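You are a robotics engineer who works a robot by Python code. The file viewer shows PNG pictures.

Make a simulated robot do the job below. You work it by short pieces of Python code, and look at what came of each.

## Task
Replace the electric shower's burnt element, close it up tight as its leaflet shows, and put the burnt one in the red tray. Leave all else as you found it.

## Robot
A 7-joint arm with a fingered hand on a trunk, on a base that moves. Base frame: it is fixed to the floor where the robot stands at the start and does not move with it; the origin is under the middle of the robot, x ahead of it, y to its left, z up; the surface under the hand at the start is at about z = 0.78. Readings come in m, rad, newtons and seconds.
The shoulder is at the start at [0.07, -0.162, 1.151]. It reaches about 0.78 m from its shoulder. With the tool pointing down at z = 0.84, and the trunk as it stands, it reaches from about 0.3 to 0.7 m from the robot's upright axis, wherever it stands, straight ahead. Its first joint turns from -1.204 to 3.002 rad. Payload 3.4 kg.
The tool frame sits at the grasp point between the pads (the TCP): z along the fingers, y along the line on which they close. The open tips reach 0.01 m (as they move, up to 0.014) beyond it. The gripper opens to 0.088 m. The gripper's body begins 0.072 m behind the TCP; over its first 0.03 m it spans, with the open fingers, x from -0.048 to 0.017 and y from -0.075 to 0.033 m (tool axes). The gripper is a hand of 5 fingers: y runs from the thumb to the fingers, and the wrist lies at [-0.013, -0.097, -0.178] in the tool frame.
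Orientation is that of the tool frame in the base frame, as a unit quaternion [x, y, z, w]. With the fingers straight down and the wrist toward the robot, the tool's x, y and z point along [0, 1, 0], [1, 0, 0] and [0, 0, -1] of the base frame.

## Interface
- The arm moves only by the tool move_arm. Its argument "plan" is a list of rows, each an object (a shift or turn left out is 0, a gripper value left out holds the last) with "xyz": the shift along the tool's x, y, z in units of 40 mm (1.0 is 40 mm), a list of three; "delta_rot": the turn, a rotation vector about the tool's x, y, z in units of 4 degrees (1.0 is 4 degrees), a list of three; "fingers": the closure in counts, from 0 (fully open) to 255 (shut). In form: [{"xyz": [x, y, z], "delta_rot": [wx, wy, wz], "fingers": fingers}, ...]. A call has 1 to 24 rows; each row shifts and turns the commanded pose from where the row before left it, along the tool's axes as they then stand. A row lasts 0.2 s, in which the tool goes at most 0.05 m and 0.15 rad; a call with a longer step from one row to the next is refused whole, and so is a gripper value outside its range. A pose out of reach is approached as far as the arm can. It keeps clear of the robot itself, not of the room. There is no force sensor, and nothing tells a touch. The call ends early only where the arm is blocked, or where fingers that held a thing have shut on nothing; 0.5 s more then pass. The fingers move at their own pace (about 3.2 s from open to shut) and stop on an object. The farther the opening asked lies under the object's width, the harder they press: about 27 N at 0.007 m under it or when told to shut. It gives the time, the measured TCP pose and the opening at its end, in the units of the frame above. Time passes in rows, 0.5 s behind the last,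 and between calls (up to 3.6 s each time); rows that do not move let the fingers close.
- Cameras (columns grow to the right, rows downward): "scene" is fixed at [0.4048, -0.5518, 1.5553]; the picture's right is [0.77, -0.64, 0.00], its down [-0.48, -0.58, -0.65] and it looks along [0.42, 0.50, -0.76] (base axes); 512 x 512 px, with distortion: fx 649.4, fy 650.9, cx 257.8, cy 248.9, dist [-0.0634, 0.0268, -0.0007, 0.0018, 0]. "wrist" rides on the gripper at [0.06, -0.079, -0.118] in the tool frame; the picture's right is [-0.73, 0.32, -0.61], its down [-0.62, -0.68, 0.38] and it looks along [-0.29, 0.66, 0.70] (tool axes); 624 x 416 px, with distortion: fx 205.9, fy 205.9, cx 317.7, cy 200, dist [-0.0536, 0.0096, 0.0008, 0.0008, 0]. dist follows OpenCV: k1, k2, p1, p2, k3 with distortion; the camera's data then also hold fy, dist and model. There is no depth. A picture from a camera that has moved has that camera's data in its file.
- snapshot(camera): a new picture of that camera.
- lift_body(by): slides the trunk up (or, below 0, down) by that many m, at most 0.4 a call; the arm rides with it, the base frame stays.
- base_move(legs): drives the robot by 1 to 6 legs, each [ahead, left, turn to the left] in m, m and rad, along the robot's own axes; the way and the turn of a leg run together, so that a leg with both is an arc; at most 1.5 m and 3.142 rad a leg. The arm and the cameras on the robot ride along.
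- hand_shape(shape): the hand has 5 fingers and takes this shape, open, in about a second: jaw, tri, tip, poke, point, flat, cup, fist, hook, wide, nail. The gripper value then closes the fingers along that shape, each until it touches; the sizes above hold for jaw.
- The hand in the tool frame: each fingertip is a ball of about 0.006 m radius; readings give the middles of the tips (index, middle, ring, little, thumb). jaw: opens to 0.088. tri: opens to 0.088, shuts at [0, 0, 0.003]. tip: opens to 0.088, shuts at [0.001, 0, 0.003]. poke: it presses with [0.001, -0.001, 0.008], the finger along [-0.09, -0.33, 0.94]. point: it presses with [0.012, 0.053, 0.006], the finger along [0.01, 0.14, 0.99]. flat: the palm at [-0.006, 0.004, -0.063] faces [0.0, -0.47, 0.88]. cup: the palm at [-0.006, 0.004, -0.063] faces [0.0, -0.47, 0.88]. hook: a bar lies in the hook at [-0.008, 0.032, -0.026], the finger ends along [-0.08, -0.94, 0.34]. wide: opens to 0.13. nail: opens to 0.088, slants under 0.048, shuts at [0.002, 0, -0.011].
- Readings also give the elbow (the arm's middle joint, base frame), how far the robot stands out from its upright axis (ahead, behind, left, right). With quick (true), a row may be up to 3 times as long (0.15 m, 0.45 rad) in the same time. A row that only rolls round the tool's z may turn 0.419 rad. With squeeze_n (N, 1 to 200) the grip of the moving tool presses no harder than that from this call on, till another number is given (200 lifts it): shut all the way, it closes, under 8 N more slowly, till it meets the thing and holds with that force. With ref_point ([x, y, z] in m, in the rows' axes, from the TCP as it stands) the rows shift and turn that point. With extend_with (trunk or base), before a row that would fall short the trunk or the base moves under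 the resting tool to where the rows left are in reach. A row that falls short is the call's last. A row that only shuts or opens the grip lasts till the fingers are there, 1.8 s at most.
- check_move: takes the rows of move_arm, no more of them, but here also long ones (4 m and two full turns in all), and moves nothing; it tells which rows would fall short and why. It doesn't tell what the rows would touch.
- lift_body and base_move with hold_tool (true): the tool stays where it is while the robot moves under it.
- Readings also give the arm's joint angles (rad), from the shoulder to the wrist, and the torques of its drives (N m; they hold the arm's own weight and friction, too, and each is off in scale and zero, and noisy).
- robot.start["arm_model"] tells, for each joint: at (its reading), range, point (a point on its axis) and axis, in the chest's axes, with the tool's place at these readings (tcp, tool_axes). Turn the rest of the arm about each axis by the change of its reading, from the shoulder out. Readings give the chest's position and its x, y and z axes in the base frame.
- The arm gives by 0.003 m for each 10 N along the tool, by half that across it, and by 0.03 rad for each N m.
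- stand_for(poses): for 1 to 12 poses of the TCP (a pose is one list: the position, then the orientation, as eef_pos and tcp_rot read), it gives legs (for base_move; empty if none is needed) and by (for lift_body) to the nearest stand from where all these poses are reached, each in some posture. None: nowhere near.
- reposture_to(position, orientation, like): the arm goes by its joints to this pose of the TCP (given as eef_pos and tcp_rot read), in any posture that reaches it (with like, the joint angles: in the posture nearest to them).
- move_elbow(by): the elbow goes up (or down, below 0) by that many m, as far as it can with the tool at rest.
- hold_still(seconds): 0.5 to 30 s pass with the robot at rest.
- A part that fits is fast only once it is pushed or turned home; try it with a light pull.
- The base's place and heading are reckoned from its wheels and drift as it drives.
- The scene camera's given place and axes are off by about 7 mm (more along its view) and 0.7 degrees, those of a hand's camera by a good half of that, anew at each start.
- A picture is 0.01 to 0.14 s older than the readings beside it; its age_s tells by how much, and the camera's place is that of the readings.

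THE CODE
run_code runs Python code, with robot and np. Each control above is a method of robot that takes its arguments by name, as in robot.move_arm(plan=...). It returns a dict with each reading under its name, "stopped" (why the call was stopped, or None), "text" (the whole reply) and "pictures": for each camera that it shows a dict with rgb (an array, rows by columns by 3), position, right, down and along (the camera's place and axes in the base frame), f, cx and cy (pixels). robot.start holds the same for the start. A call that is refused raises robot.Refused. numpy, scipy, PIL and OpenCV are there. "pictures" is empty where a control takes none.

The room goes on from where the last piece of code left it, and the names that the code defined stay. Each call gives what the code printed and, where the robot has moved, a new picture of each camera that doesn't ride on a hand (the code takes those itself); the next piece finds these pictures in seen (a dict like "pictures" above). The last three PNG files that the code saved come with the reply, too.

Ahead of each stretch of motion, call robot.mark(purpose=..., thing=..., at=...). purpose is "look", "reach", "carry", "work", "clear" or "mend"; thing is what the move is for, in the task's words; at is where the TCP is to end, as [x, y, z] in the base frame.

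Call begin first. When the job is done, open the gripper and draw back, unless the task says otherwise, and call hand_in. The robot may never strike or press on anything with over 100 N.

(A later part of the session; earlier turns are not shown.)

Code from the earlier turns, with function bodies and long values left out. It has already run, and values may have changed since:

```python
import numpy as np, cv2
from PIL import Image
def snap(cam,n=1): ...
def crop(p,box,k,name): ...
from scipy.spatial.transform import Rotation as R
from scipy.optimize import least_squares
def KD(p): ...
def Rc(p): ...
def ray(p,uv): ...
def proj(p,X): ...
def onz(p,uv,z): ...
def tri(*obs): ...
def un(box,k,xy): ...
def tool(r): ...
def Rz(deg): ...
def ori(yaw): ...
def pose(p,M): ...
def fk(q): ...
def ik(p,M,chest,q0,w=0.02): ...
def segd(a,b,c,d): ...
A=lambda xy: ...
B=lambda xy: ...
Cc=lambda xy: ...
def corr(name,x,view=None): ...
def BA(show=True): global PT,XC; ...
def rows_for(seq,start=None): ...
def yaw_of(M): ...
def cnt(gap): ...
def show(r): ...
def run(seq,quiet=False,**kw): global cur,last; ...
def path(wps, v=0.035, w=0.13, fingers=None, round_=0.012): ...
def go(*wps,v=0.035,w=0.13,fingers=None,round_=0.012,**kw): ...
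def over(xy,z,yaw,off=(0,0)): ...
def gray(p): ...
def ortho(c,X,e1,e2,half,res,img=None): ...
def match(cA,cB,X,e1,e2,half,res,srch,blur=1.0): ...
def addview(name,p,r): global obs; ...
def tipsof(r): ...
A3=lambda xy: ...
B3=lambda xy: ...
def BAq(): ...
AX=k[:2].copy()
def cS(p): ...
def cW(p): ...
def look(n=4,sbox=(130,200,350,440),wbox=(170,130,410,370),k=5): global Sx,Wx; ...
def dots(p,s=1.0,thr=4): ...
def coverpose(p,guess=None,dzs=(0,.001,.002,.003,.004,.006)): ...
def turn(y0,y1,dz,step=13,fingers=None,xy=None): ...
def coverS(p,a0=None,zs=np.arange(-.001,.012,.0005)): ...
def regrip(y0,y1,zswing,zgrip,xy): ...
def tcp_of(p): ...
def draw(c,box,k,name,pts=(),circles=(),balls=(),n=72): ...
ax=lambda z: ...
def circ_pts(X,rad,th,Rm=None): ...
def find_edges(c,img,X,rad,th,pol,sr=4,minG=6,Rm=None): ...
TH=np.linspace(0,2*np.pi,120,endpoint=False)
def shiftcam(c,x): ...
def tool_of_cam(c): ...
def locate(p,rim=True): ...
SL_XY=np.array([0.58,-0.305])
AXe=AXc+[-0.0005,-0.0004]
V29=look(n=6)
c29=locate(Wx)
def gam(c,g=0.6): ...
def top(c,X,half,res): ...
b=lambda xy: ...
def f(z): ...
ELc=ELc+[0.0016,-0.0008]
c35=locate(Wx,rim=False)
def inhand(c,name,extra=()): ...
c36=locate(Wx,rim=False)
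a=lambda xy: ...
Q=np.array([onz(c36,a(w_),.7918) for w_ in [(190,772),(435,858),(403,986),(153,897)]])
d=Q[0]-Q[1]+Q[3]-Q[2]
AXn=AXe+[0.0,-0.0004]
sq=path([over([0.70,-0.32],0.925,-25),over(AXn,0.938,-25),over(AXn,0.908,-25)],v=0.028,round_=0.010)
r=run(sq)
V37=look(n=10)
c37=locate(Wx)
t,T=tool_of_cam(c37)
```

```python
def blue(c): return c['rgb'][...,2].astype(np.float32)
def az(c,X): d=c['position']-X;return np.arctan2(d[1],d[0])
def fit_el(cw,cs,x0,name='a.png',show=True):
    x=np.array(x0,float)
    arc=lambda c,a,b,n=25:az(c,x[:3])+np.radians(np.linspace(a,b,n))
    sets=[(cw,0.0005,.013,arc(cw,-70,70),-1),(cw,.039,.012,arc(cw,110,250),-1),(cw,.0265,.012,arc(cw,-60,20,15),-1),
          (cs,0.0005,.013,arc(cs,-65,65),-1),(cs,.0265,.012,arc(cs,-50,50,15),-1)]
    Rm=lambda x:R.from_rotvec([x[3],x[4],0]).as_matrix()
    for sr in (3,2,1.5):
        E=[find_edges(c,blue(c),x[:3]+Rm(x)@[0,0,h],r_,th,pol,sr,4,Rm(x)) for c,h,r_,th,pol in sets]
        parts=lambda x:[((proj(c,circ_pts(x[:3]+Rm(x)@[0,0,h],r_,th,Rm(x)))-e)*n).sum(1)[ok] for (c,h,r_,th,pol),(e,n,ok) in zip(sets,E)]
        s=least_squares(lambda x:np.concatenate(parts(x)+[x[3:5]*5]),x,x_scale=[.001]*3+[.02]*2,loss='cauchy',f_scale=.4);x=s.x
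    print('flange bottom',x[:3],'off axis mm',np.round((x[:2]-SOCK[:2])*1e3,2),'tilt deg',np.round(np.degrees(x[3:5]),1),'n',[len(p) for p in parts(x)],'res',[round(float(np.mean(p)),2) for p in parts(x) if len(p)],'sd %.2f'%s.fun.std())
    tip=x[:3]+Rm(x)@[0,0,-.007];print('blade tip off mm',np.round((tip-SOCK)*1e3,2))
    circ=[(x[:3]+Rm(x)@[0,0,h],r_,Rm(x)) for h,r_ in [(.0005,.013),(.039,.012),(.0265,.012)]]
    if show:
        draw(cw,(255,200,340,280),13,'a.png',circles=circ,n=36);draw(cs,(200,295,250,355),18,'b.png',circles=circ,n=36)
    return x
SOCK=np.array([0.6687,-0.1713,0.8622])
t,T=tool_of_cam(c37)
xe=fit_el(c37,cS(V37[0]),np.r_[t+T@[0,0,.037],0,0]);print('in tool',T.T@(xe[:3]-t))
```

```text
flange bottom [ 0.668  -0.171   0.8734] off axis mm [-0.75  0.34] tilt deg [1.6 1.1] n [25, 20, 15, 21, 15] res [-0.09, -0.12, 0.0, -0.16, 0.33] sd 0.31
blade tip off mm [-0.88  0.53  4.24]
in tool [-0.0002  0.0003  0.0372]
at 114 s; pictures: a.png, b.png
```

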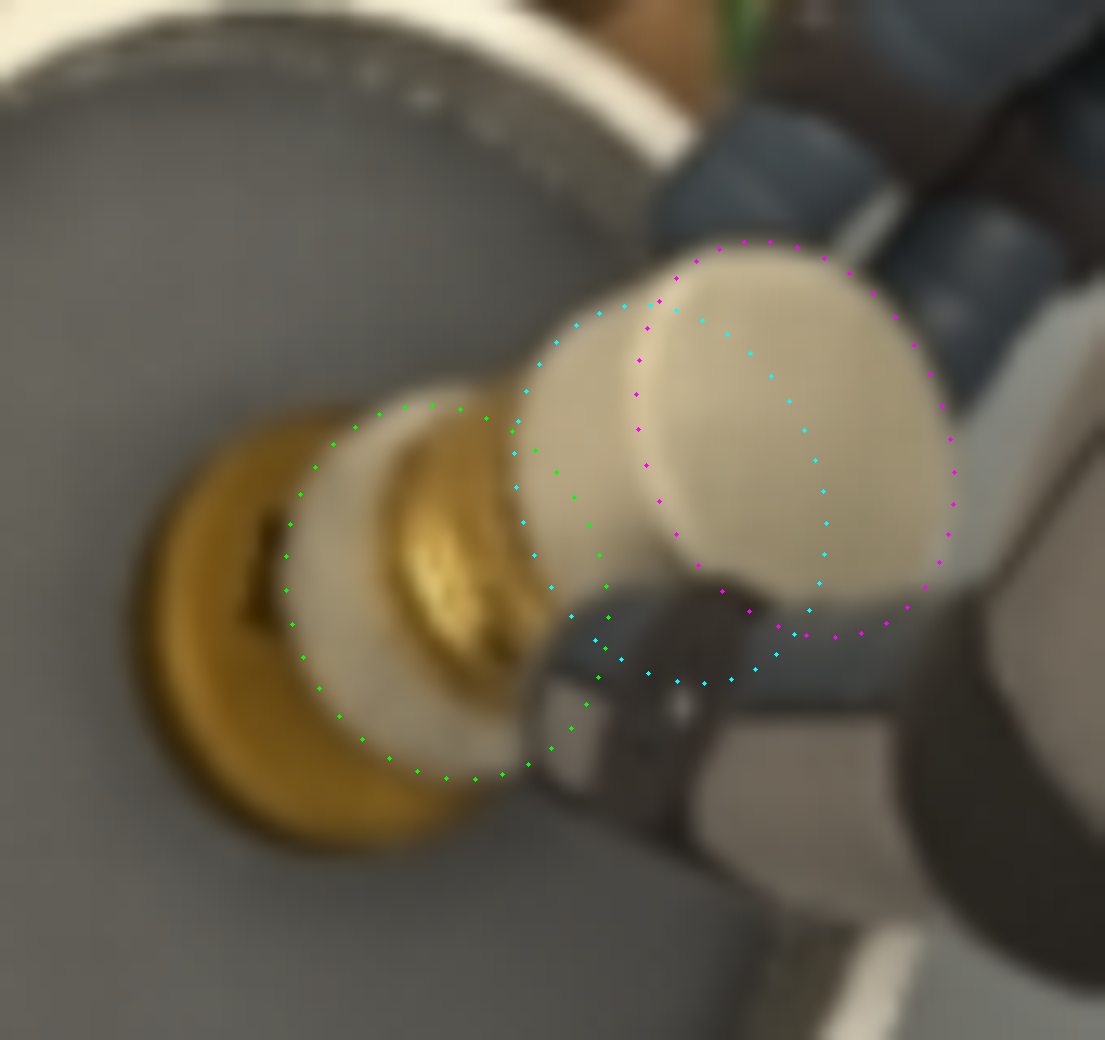

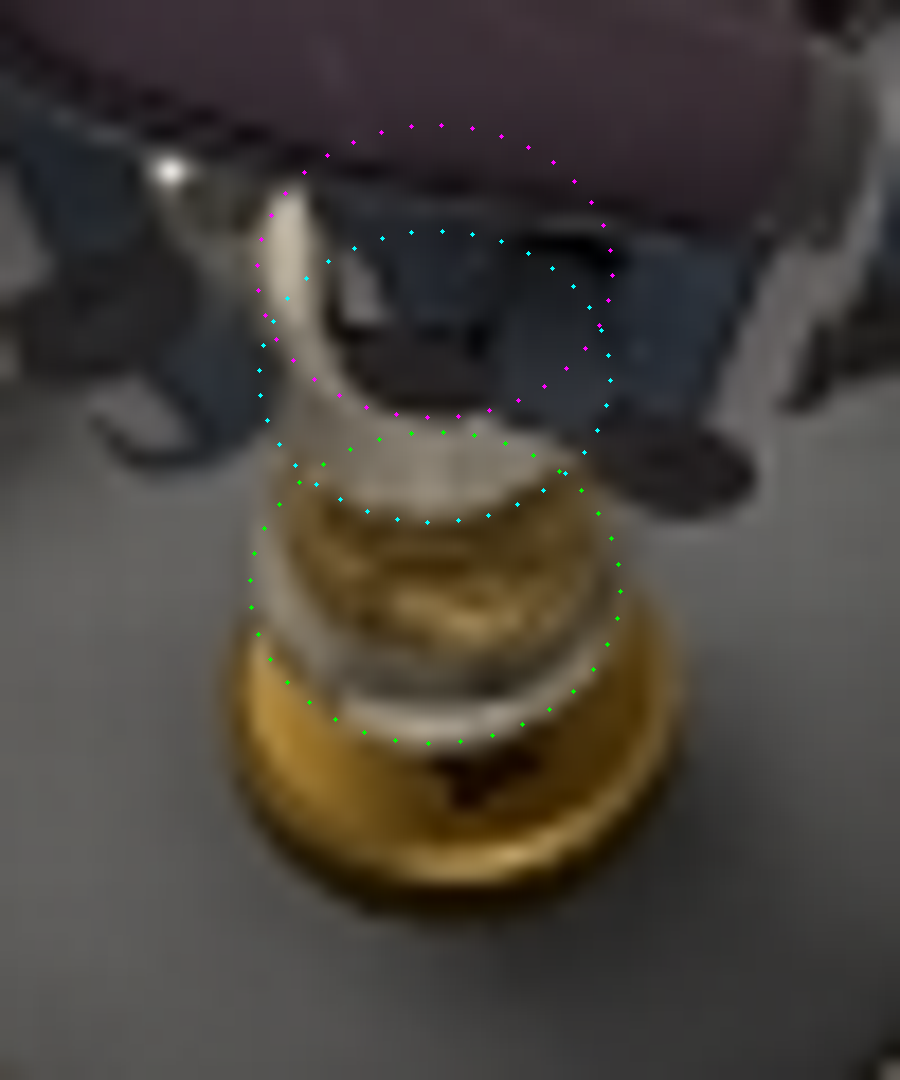

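```python
AXn=AXn+[0.0008,-0.0005]
r=run([over(AXn,z,-25) for z in (0.9065,0.9045,0.9025,0.9005,0.899)]);print(r['fingertips'])
V38=look(n=10);c38=locate(Wx);t,T=tool_of_cam(c38)
xe=fit_el(c38,cS(Sx),np.r_[t+T@[0,0,.0365],0,0]);print('in tool',T.T@(xe[:3]-t))
```

```text
t 115.6 stop None pos [ 0.6688 -0.1751  0.9024] err mm [-0.7  1.1  3.4] rot err deg [-0.12  0.19 -0.16] yaw -25.2 gap 0.0189
   q [1.237, 1.101, -1.806, 1.991, 0.485, -1.164, 1.716] tq [8.67, 3.48, 4.44, 1.43, -0.52, -0.06, -0.03]
[[0.0067, 0.015, 0.004], [-0.0071, 0.0147, 0.0022], [-0.0213, -0.0047, -0.0502], [-0.0297, -0.0058, -0.0548], [-0.0001, -0.0147, 0.0024]]
locate: rim 93 feat 13 rms 0.32 true tcp [ 0.6689 -0.1723  0.902 ] true-cmd mm [-0.6  3.9  3. ] rot [-0.13  0.3  -0.24] true-read mm [0.6 1.6 0.2]
flange bottom [ 0.6689 -0.1712  0.865 ] off axis mm [0.23 0.11] tilt deg [4.3 1.1] n [25, 19, 15, 25, 13] res [-0.09, -0.15, 0.03, 0.18, 0.29] sd 0.39
blade tip off mm [ 0.1   0.63 -4.15]
in tool [ 0.0011 -0.0003  0.037 ]
at 116 s; pictures: scene, look.png, a.png, b.png
```

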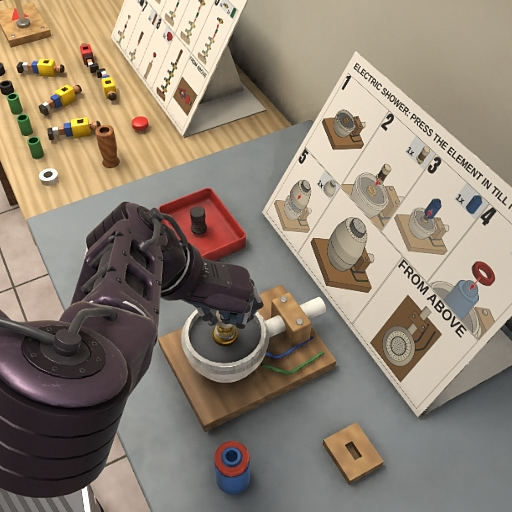

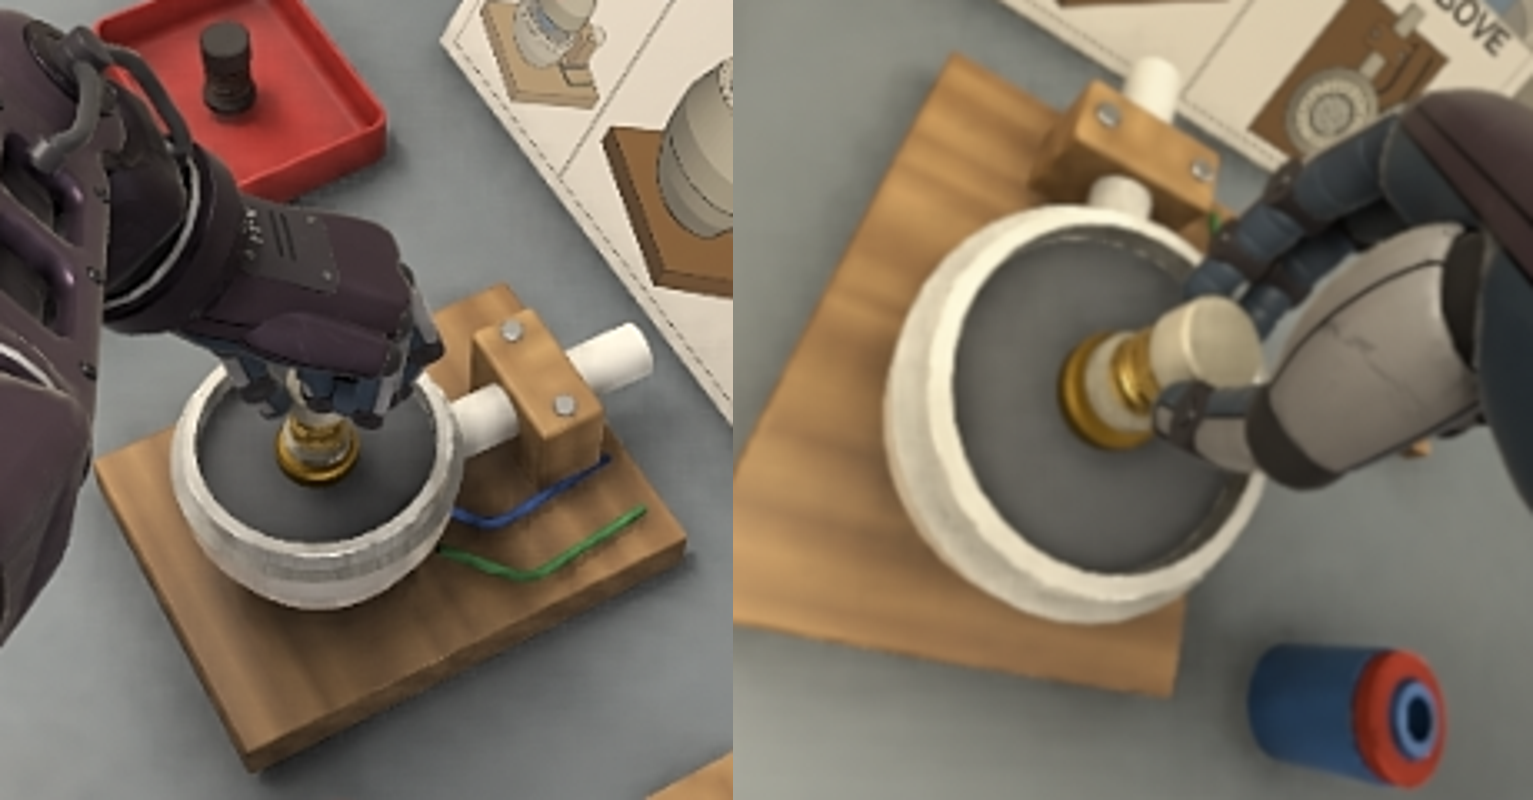

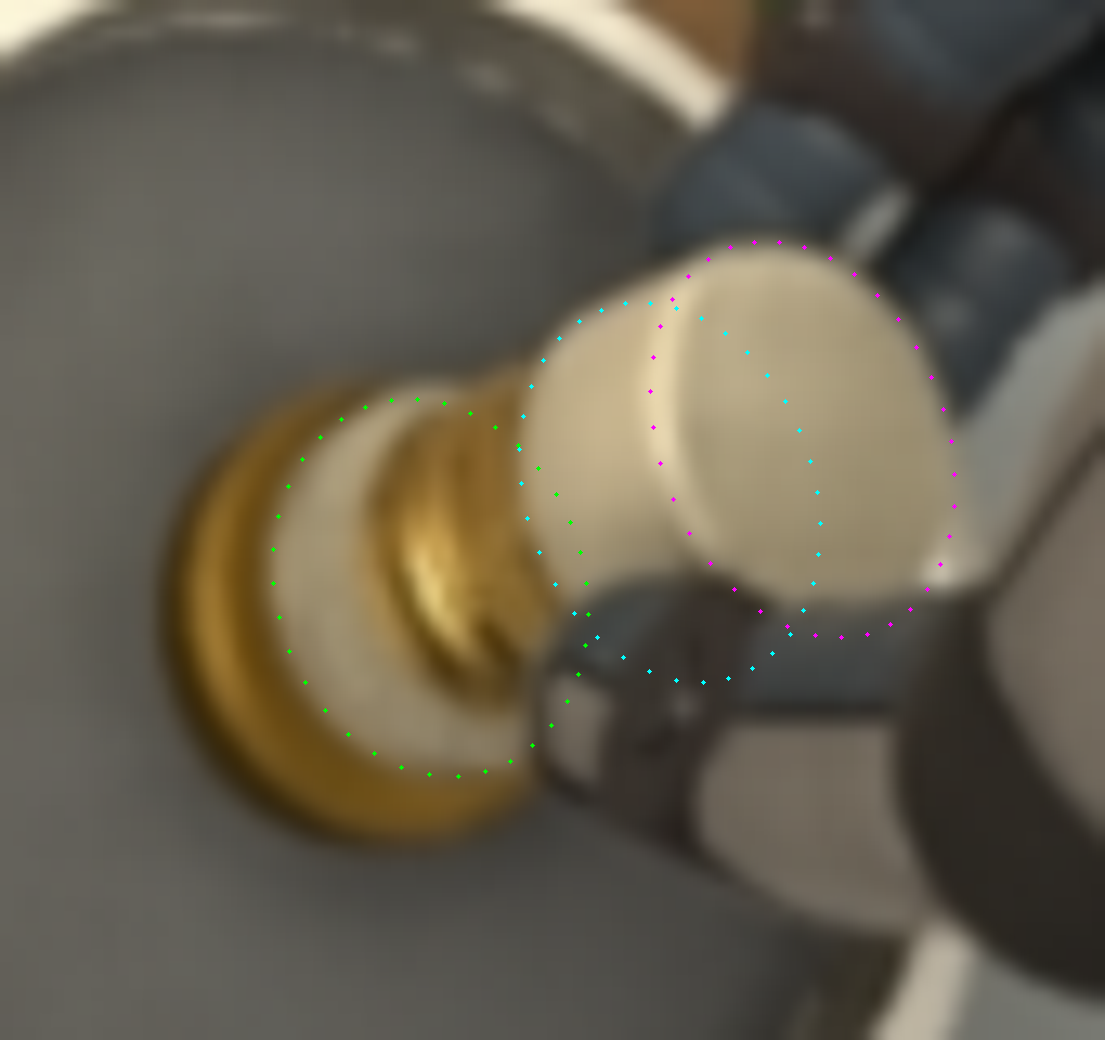

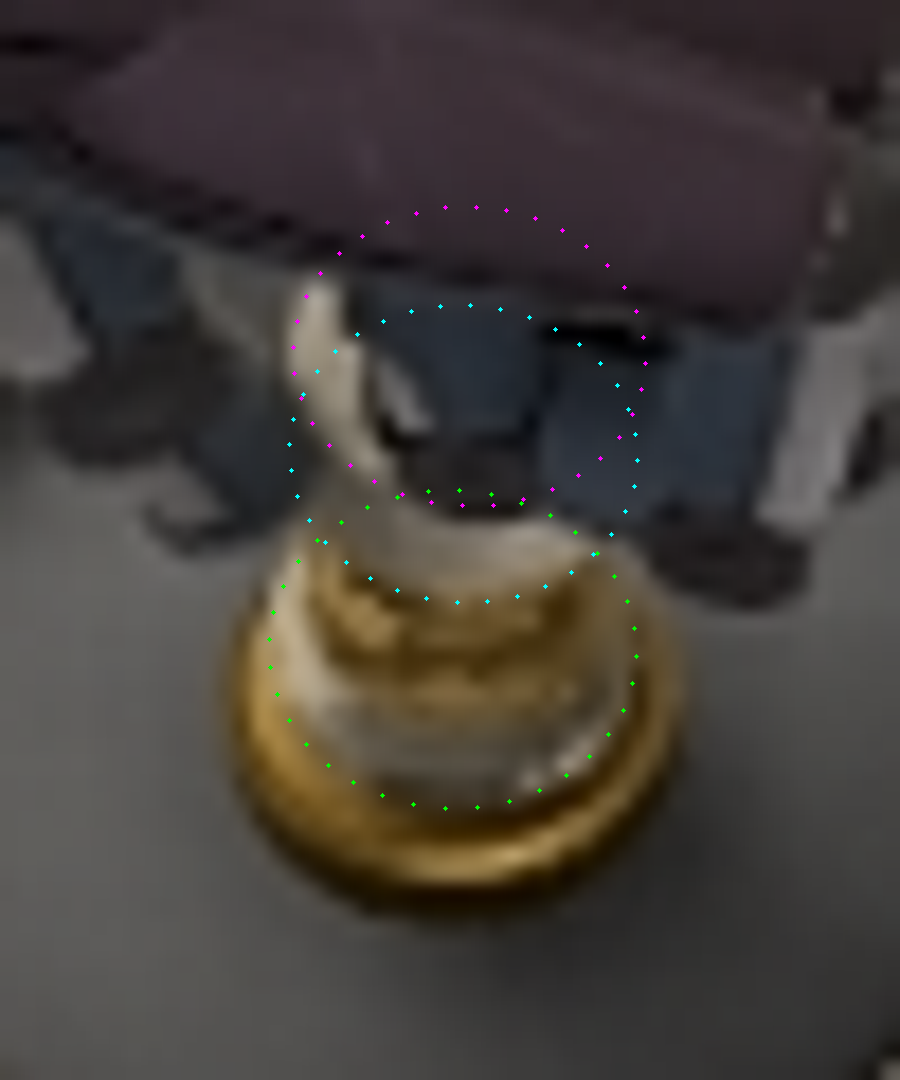

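```python
robot.mark(purpose='work',thing="new element",at=[float(AX[0]),float(AX[1]),0.8975])
AXn=AXn+[-0.0003,0.0014]
r=run([over(AXn,z,-25) for z in (0.8985,0.897,0.8955,0.894,0.893)]);print(r['fingertips'])
V39=look(n=10);c39=locate(Wx);t,T=tool_of_cam(c39)
xe=fit_el(c39,cS(Sx),np.r_[t+T@[0,0,.0365],0,0]);print('in tool',T.T@(xe[:3]-t))
```

```text
t 117.1 stop None pos [ 0.6678 -0.1737  0.8975] err mm [-1.4  1.1  4.5] rot err deg [-0.16  0.04 -0.16] yaw -25.2 gap 0.0184
   q [1.25, 1.091, -1.84, 1.984, 0.471, -1.154, 1.742] tq [8.08, 2.57, 3.02, 0.73, -0.07, -0.06, -0.12]
[[0.0082, 0.0166, 0.0037], [-0.0071, 0.0147, 0.0022], [-0.0215, -0.007, -0.0491], [-0.0305, -0.0053, -0.0544], [0.001, -0.0153, 0.0026]]
locate: rim 93 feat 12 rms 0.31 true tcp [ 0.668  -0.1706  0.8974] true-cmd mm [-1.2  4.2  4.4] rot [-0.09  0.19 -0.19] true-read mm [-0.8  1.9  0.3]
flange bottom [ 0.6695 -0.1719  0.863 ] off axis mm [ 0.83 -0.61] tilt deg [-1.2 -2.1] n [25, 22, 15, 25, 14] res [0.11, 0.2, 0.07, 0.04, -0.14] sd 0.42
blade tip off mm [ 1.09 -0.76 -6.18]
in tool [-0.0004  0.002   0.0343]
at 117 s; pictures: scene, look.png, a.png, b.png
```

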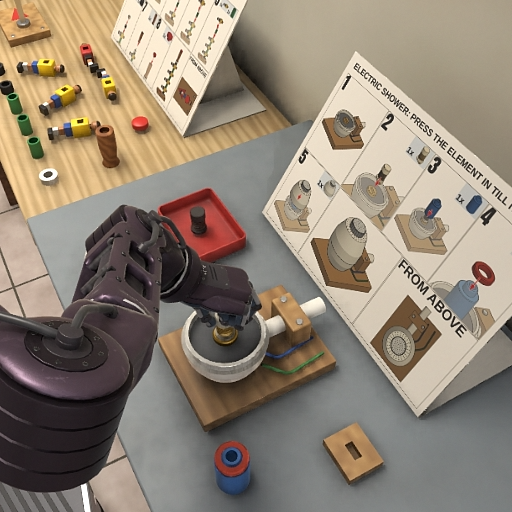

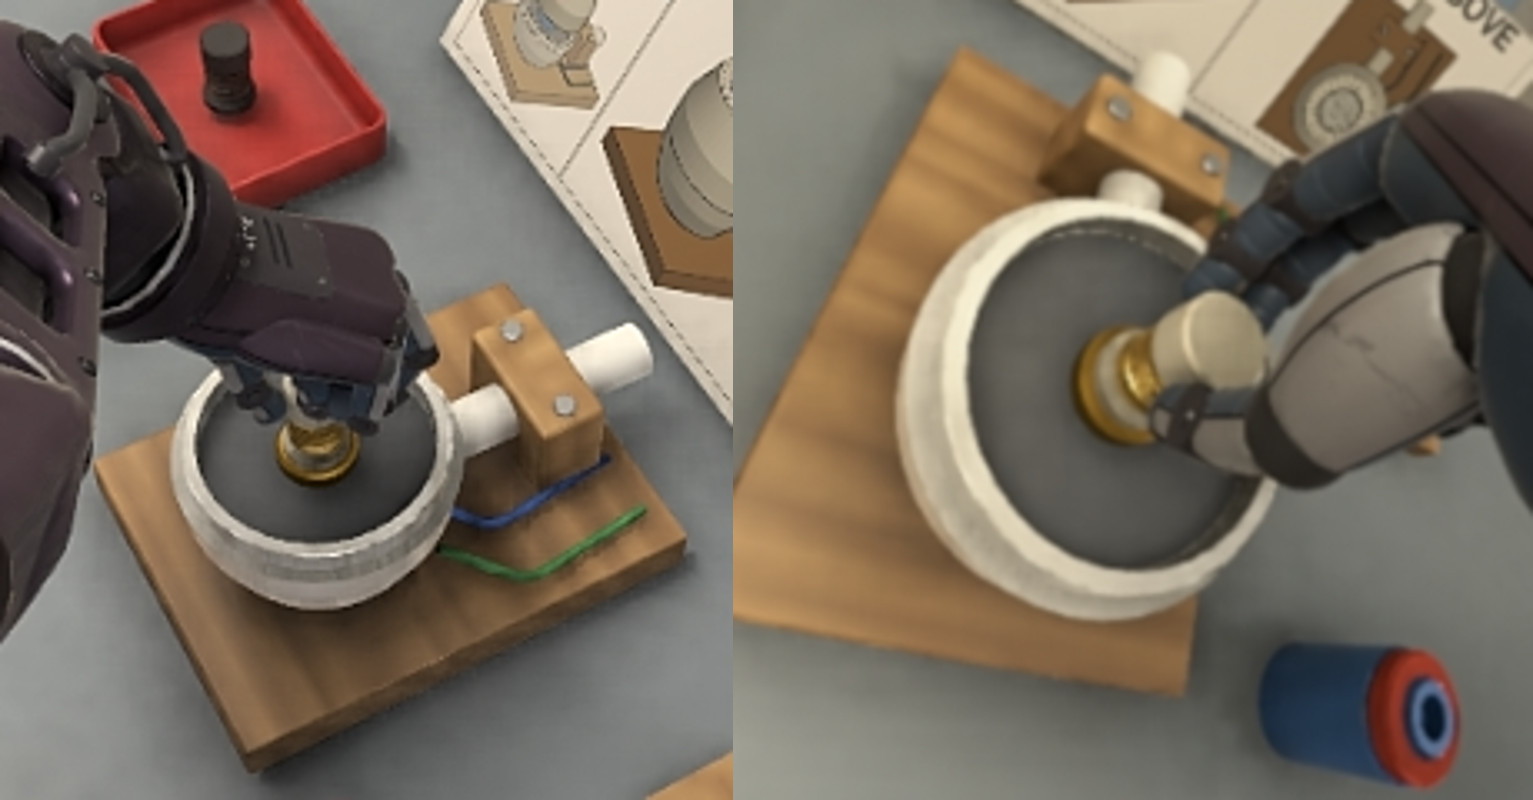

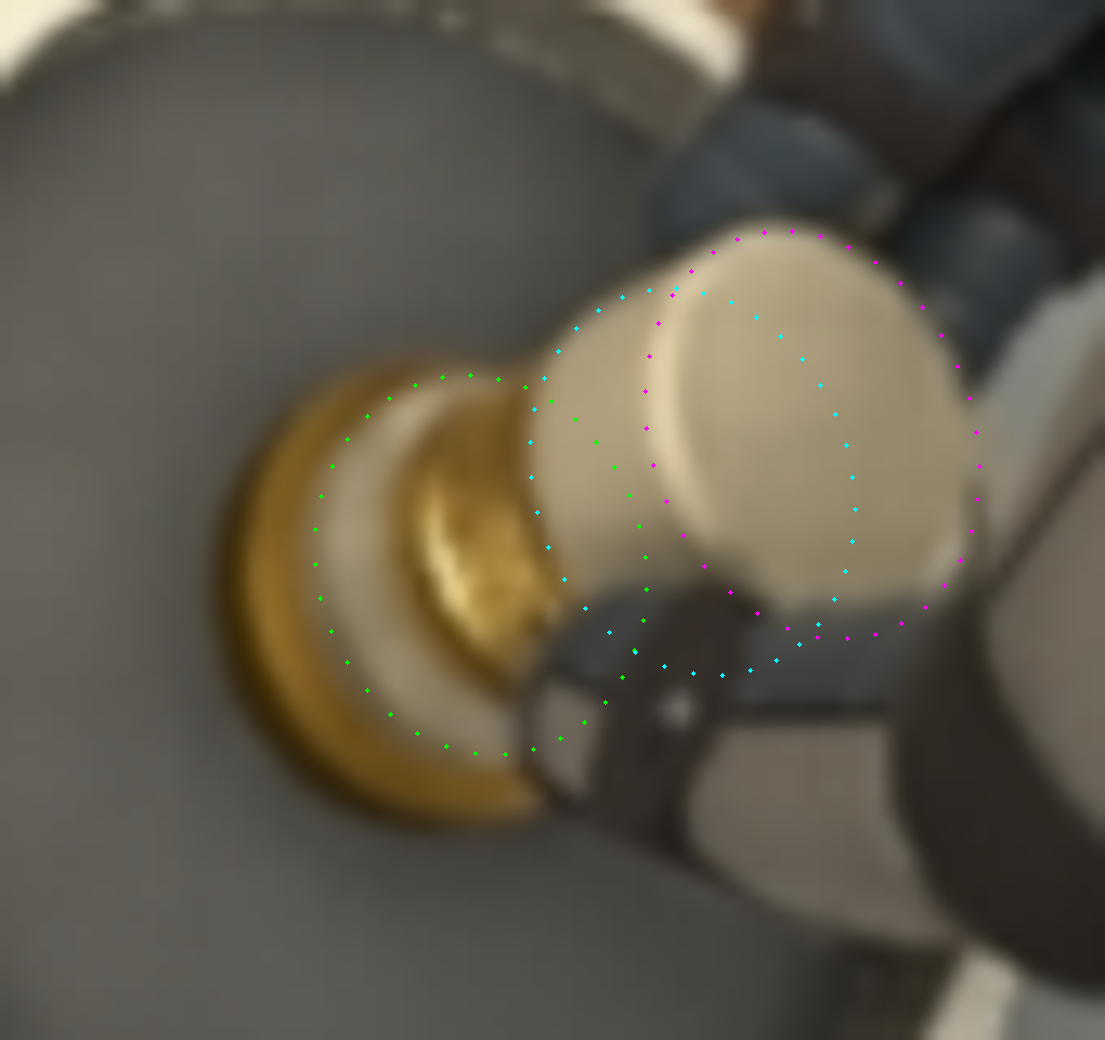

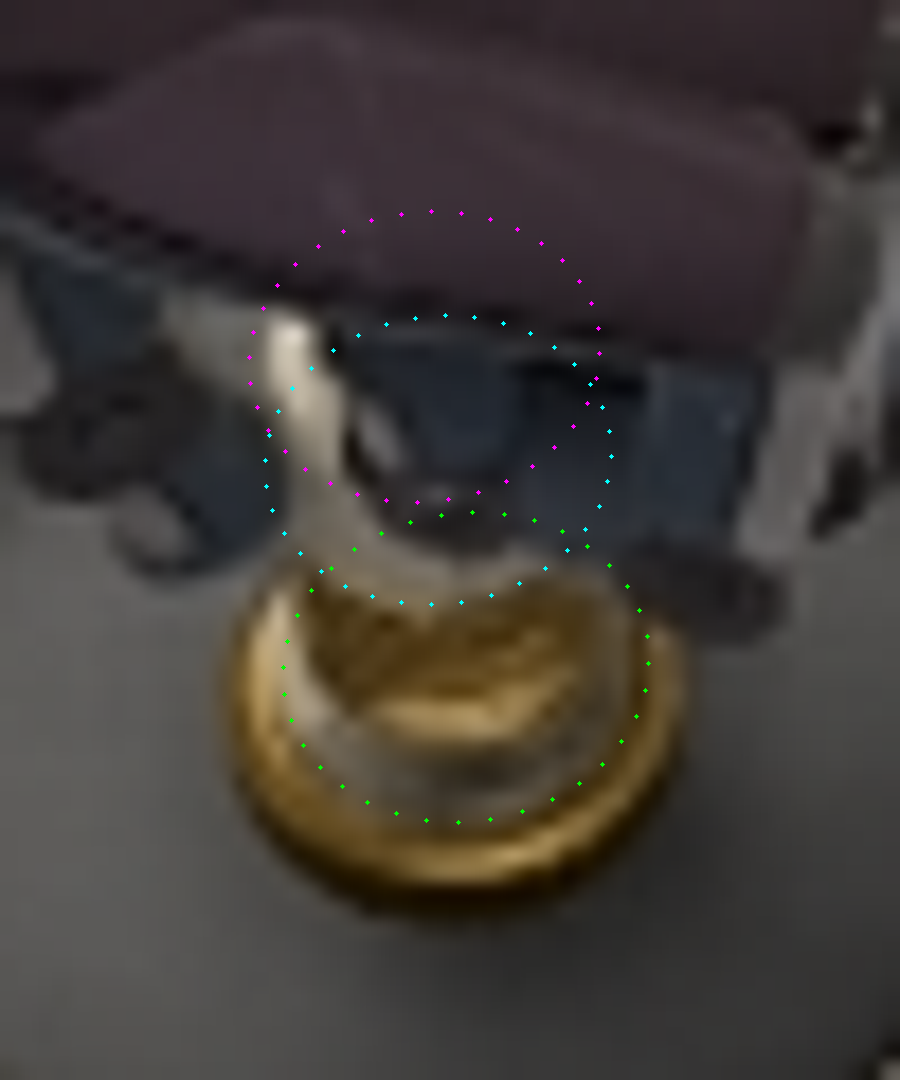

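```python
AXn=AXn+[0.0005,-0.0005]
r=run([over(AXn,z,-25) for z in (0.8915,0.890,0.889)]);print(r['fingertips'])
V40=look(n=10);c40=locate(Wx);t,T=tool_of_cam(c40)
xe=fit_el(c40,cS(Sx),np.r_[SOCK,0,0],show=False);print('in tool',T.T@(xe[:3]-t))
def sockview(pairs,name='a.png'):
    rows=[np.hstack([top(gam(c,.7),SOCK,.022,.00011) for c in row]) for row in zip(*pairs)]
    im=np.ascontiguousarray(np.vstack(rows))
    for i in range(len(pairs)):
        for j in range(2):
            for a in TH[::3]: cv2.circle(im,(int(round(401*i+200+118*np.cos(a))),int(round(401*j+200+118*np.sin(a)))),1,(0,255,0),-1)
    Image.fromarray(im).save(name)
sockview([(c29,cS(V29[0])),(c38,cS(V38[0])),(c39,cS(V39[0])),(c40,cS(V40[0]))])
```

```text
t 118.2 stop None pos [ 0.6672 -0.1729  0.8954] err mm [-2.5  2.4  6.4] rot err deg [-0.1  -0.06 -0.16] yaw -25.2 gap 0.0183
   q [1.243, 1.089, -1.838, 1.976, 0.468, -1.147, 1.744] tq [7.1, 3.12, 2.19, -0.14, 0.07, -0.25, -0.12]
[[0.0067, 0.0149, 0.0028], [-0.0088, 0.014, 0.0029], [-0.0211, -0.0055, -0.0529], [-0.0312, -0.0048, -0.058], [0.0, -0.0154, 0.0011]]
locate: rim 92 feat 13 rms 0.30 true tcp [ 0.6681 -0.1703  0.8956] true-cmd mm [-1.6  5.   6.6] rot [-0.04  0.13 -0.14] true-read mm [-0.2  1.  -0.5]
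flange bottom [ 0.6691 -0.171   0.8622] off axis mm [0.42 0.32] tilt deg [ 1.3 -0.7] n [25, 21, 14, 25, 15] res [0.11, 0.15, 0.05, 0.11, 0.03] sd 0.39
blade tip off mm [ 0.51  0.49 -6.95]
in tool [-0.0001  0.0013  0.0334]
at 118 s; pictures: scene, look.png, a.png
```

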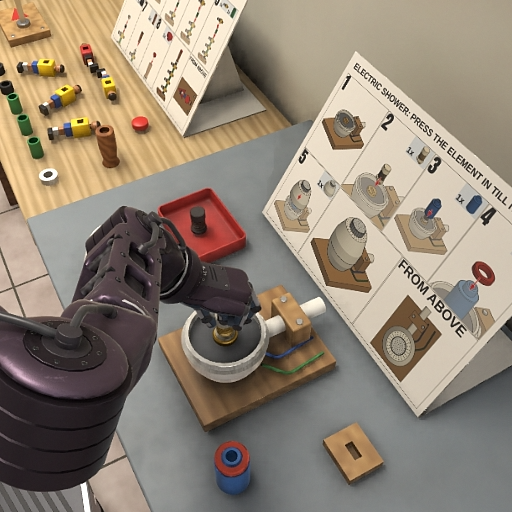

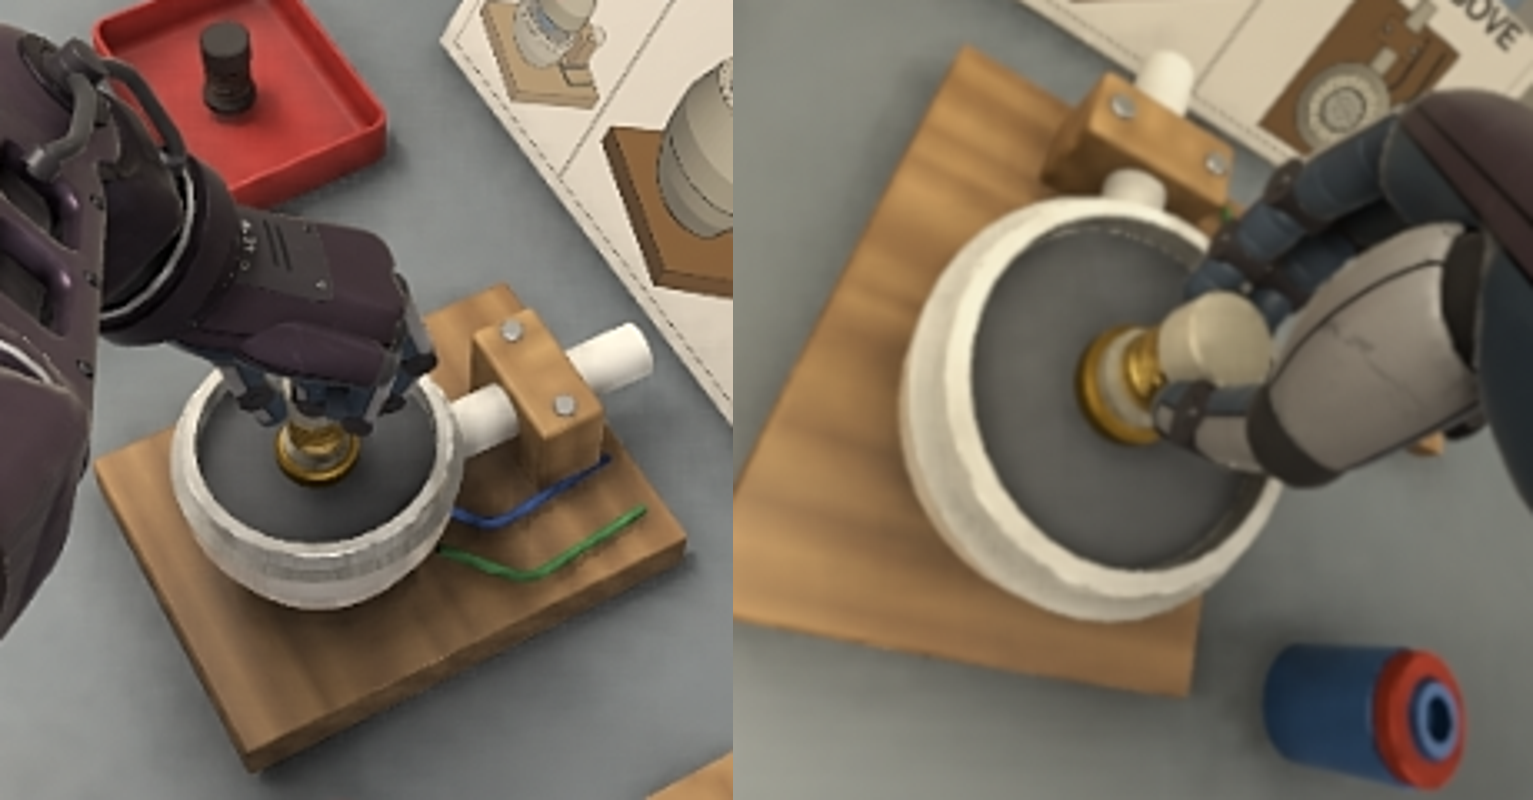

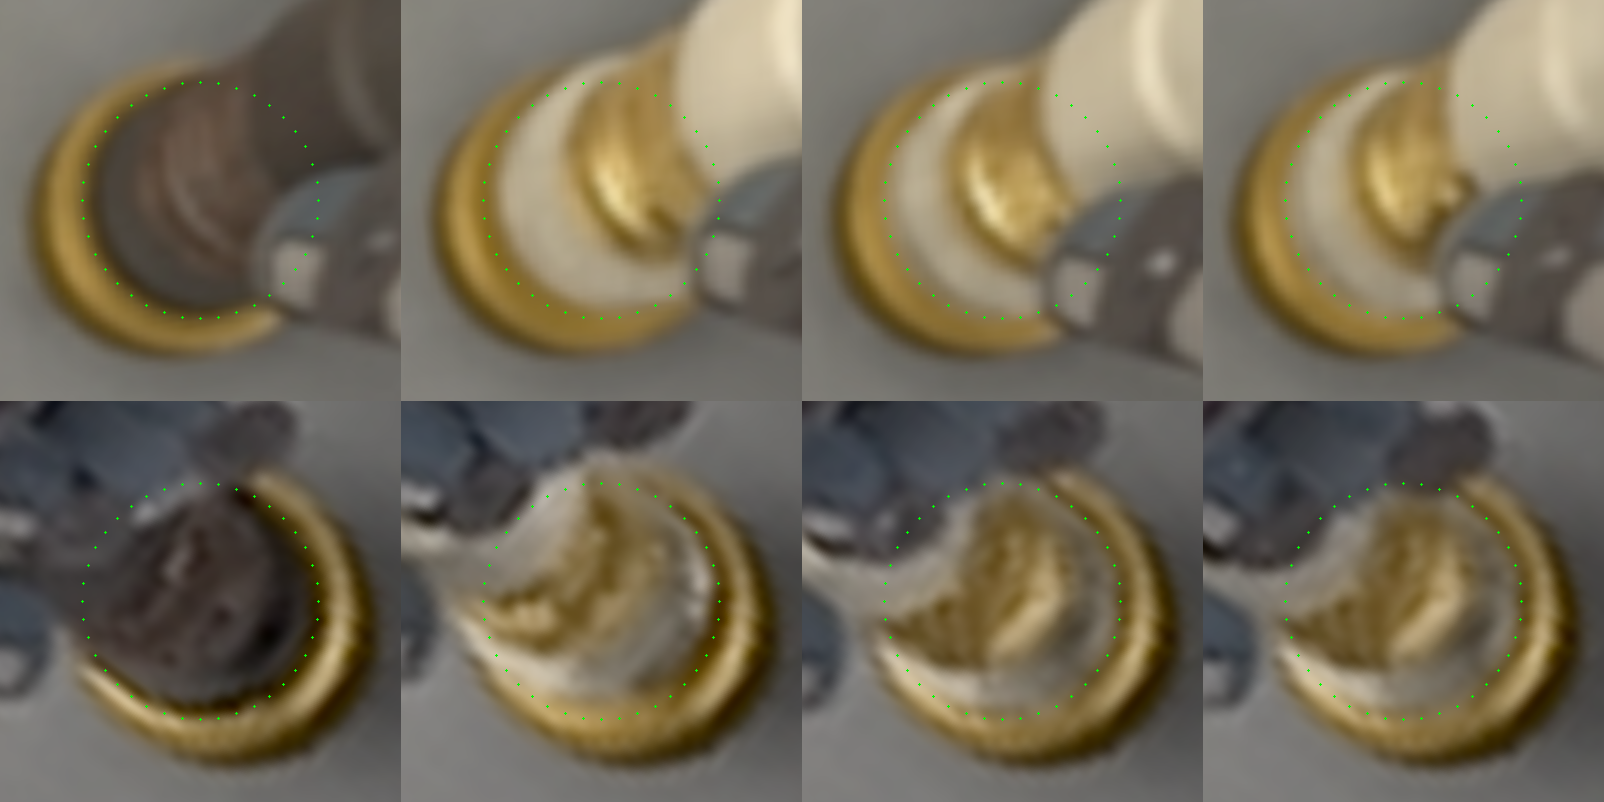

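```python
r=run([over(AXn,z,-25) for z in (0.892,0.8945,0.896)]);print(r['fingertips'])
V41=look(n=10);c41=locate(Wx);t,T=tool_of_cam(c41)
xe=fit_el(c41,cS(Sx),np.r_[SOCK,0,0],show=False);print('in tool',T.T@(xe[:3]-t))
sockview([(c39,cS(V39[0])),(c40,cS(V40[0])),(c41,cS(V41[0]))])
```

```text
t 119.3 stop None pos [ 0.6677 -0.1737  0.8974] err mm [-2.   1.6  1.4] rot err deg [-0.12  0.19 -0.16] yaw -25.2 gap 0.0193
   q [1.248, 1.094, -1.834, 1.983, 0.476, -1.154, 1.735] tq [11.58, 3.53, 5.28, 0.47, -0.85, -0.52, -0.04]
[[0.0067, 0.0149, 0.0028], [-0.0077, 0.0149, 0.0021], [-0.0217, -0.0047, -0.0514], [-0.031, -0.0045, -0.0572], [0.0009, -0.0172, 0.0036]]
locate: rim 95 feat 12 rms 0.35 true tcp [ 0.6684 -0.1713  0.8975] true-cmd mm [-1.3  4.   1.5] rot [-0.07  0.39 -0.21] true-read mm [-0.2  1.8  0.6]
flange bottom [ 0.6693 -0.1712  0.8627] off axis mm [0.6  0.13] tilt deg [ 0.4 -1.7] n [25, 24, 15, 25, 14] res [0.12, 0.06, -0.01, 0.26, -0.04] sd 0.39
blade tip off mm [ 0.81  0.18 -6.5 ]
in tool [0.0006 0.0009 0.0348]
at 119 s; pictures: scene, look.png, a.png
```

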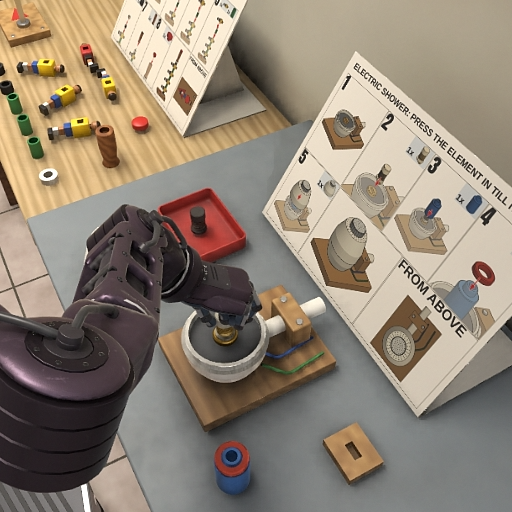

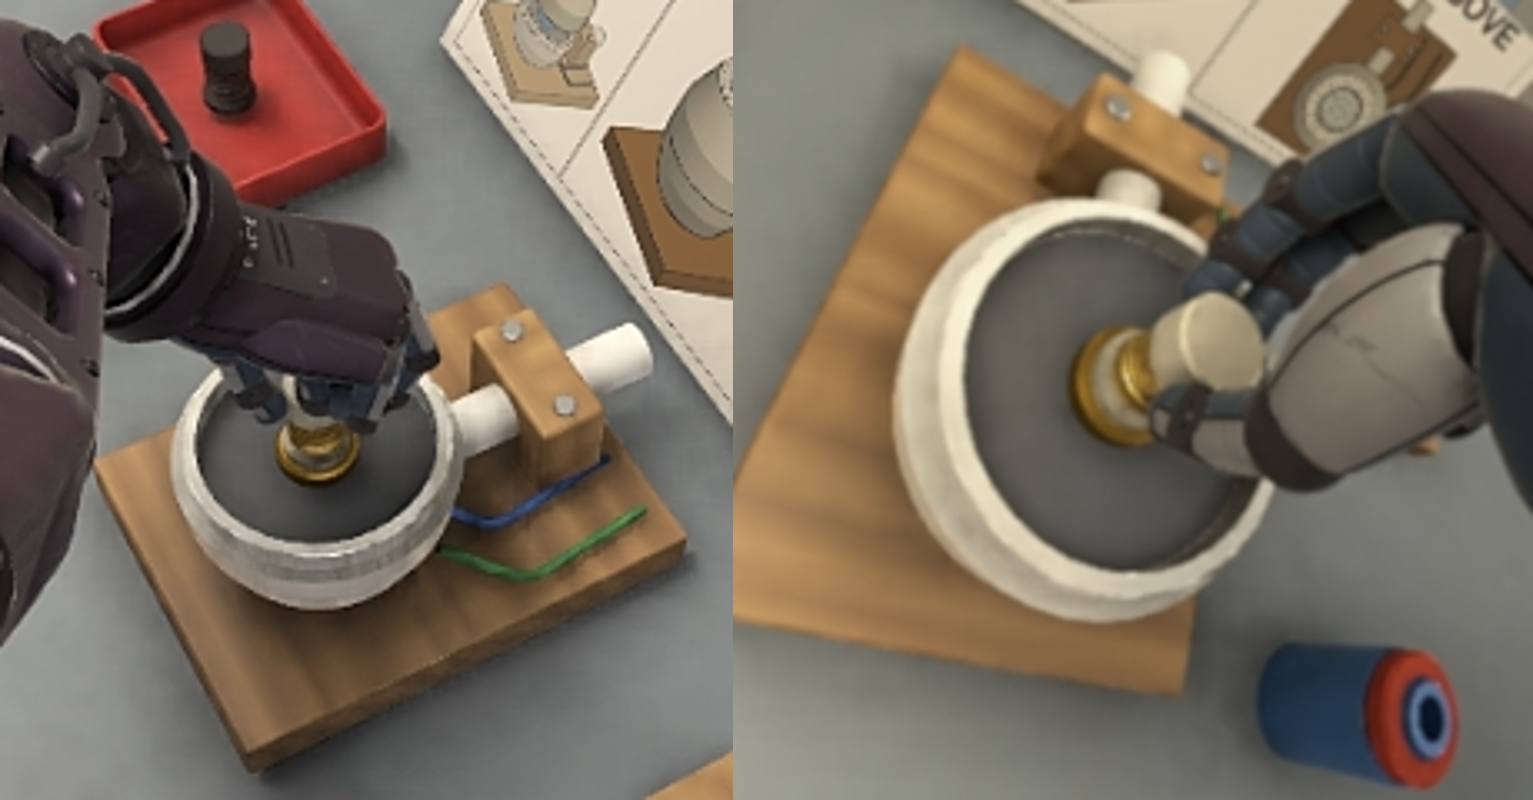

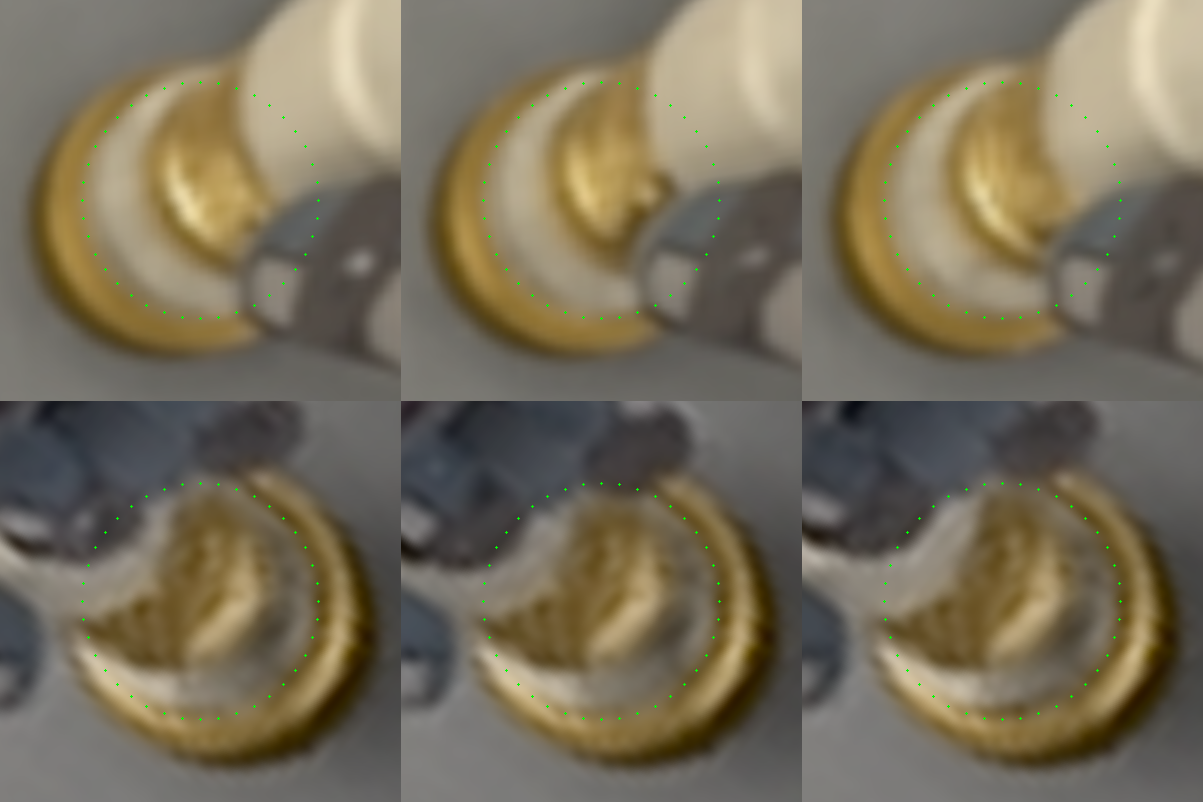

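```python
robot.mark(purpose='clear',thing="new element",at=[float(AX[0]),float(AX[1]),0.93])
r=run([over(AXn,0.8938,-25),over(AXn,0.8938,-25)+(cnt(0.036),)]);print(r['fingertips'])
robot.mark(purpose='reach',thing="blue sleeve with its red ring",at=[0.579,-0.302,0.828])
sq=path([over(AXn,0.935,-25),over([0.60,-0.275],0.915,-25),over(SL_XY,0.885,-25),over(SL_XY,0.858,-25)],v=0.028,round_=0.008,fingers=cnt(0.058))
r=run(sq)
V42=look(n=10,sbox=(130,280,400,512),wbox=(130,60,420,370));c42=locate(Wx,rim=False)
SLt=np.array([0.5788,-0.3016])
sl=lambda z:np.r_[SLt,z-0.8554+0.780]
draw(c42,(235,185,345,290),11,'a.png',circles=[(sl(.8554),.021),(sl(.9155),.02),(sl(.9198),.0068)],n=36)
draw(cS(V41[0]),(205,430,260,500),15,'b.png',circles=[(sl(.8554),.021),(sl(.9155),.02),(sl(.9198),.0068)],n=36)
draw(cS(Sx),(195,295,255,360),14,'c.png',circles=[(ax(.8604),.0165),(ax(.9014),.012)],n=36)
```

```text
t 120.9 stop None pos [ 0.6673 -0.174   0.8955] err mm [-2.4  1.3  1.7] rot err deg [-0.06  0.1  -0.32] yaw -25.3 gap 0.0357
   q [1.244, 1.093, -1.834, 1.981, 0.471, -1.152, 1.738] tq [9.71, 2.2, 3.99, 1.22, -0.31, -0.04, -0.07]
[[0.0073, 0.0241, 0.0037], [-0.0073, 0.0231, 0.0035], [-0.0214, -0.0061, -0.0476], [-0.031, -0.0061, -0.0526], [-0.0001, -0.0247, 0.0028]]
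t 123.4 stop None pos [ 0.5782 -0.3028  0.8602] err mm [-1.8  2.2  2.2] rot err deg [ 0.    0.   -0.16] yaw -25.2 gap 0.0585
   q [1.068, 1.464, -1.883, 1.944, 0.241, -0.749, 1.74] tq [5.74, 5.46, 3.6, 0.88, -0.22, -0.16, -0.12]
locate: rim 0 feat 3 rms 0.28 true tcp [ 0.5787 -0.3012  0.8586] true-cmd mm [-1.3  3.8  0.6] rot [ 0.06  0.2  -0.05] true-read mm [ 0.9  2.6 -0. ]
at 123 s; pictures: scene, a.png, b.png, c.png
```

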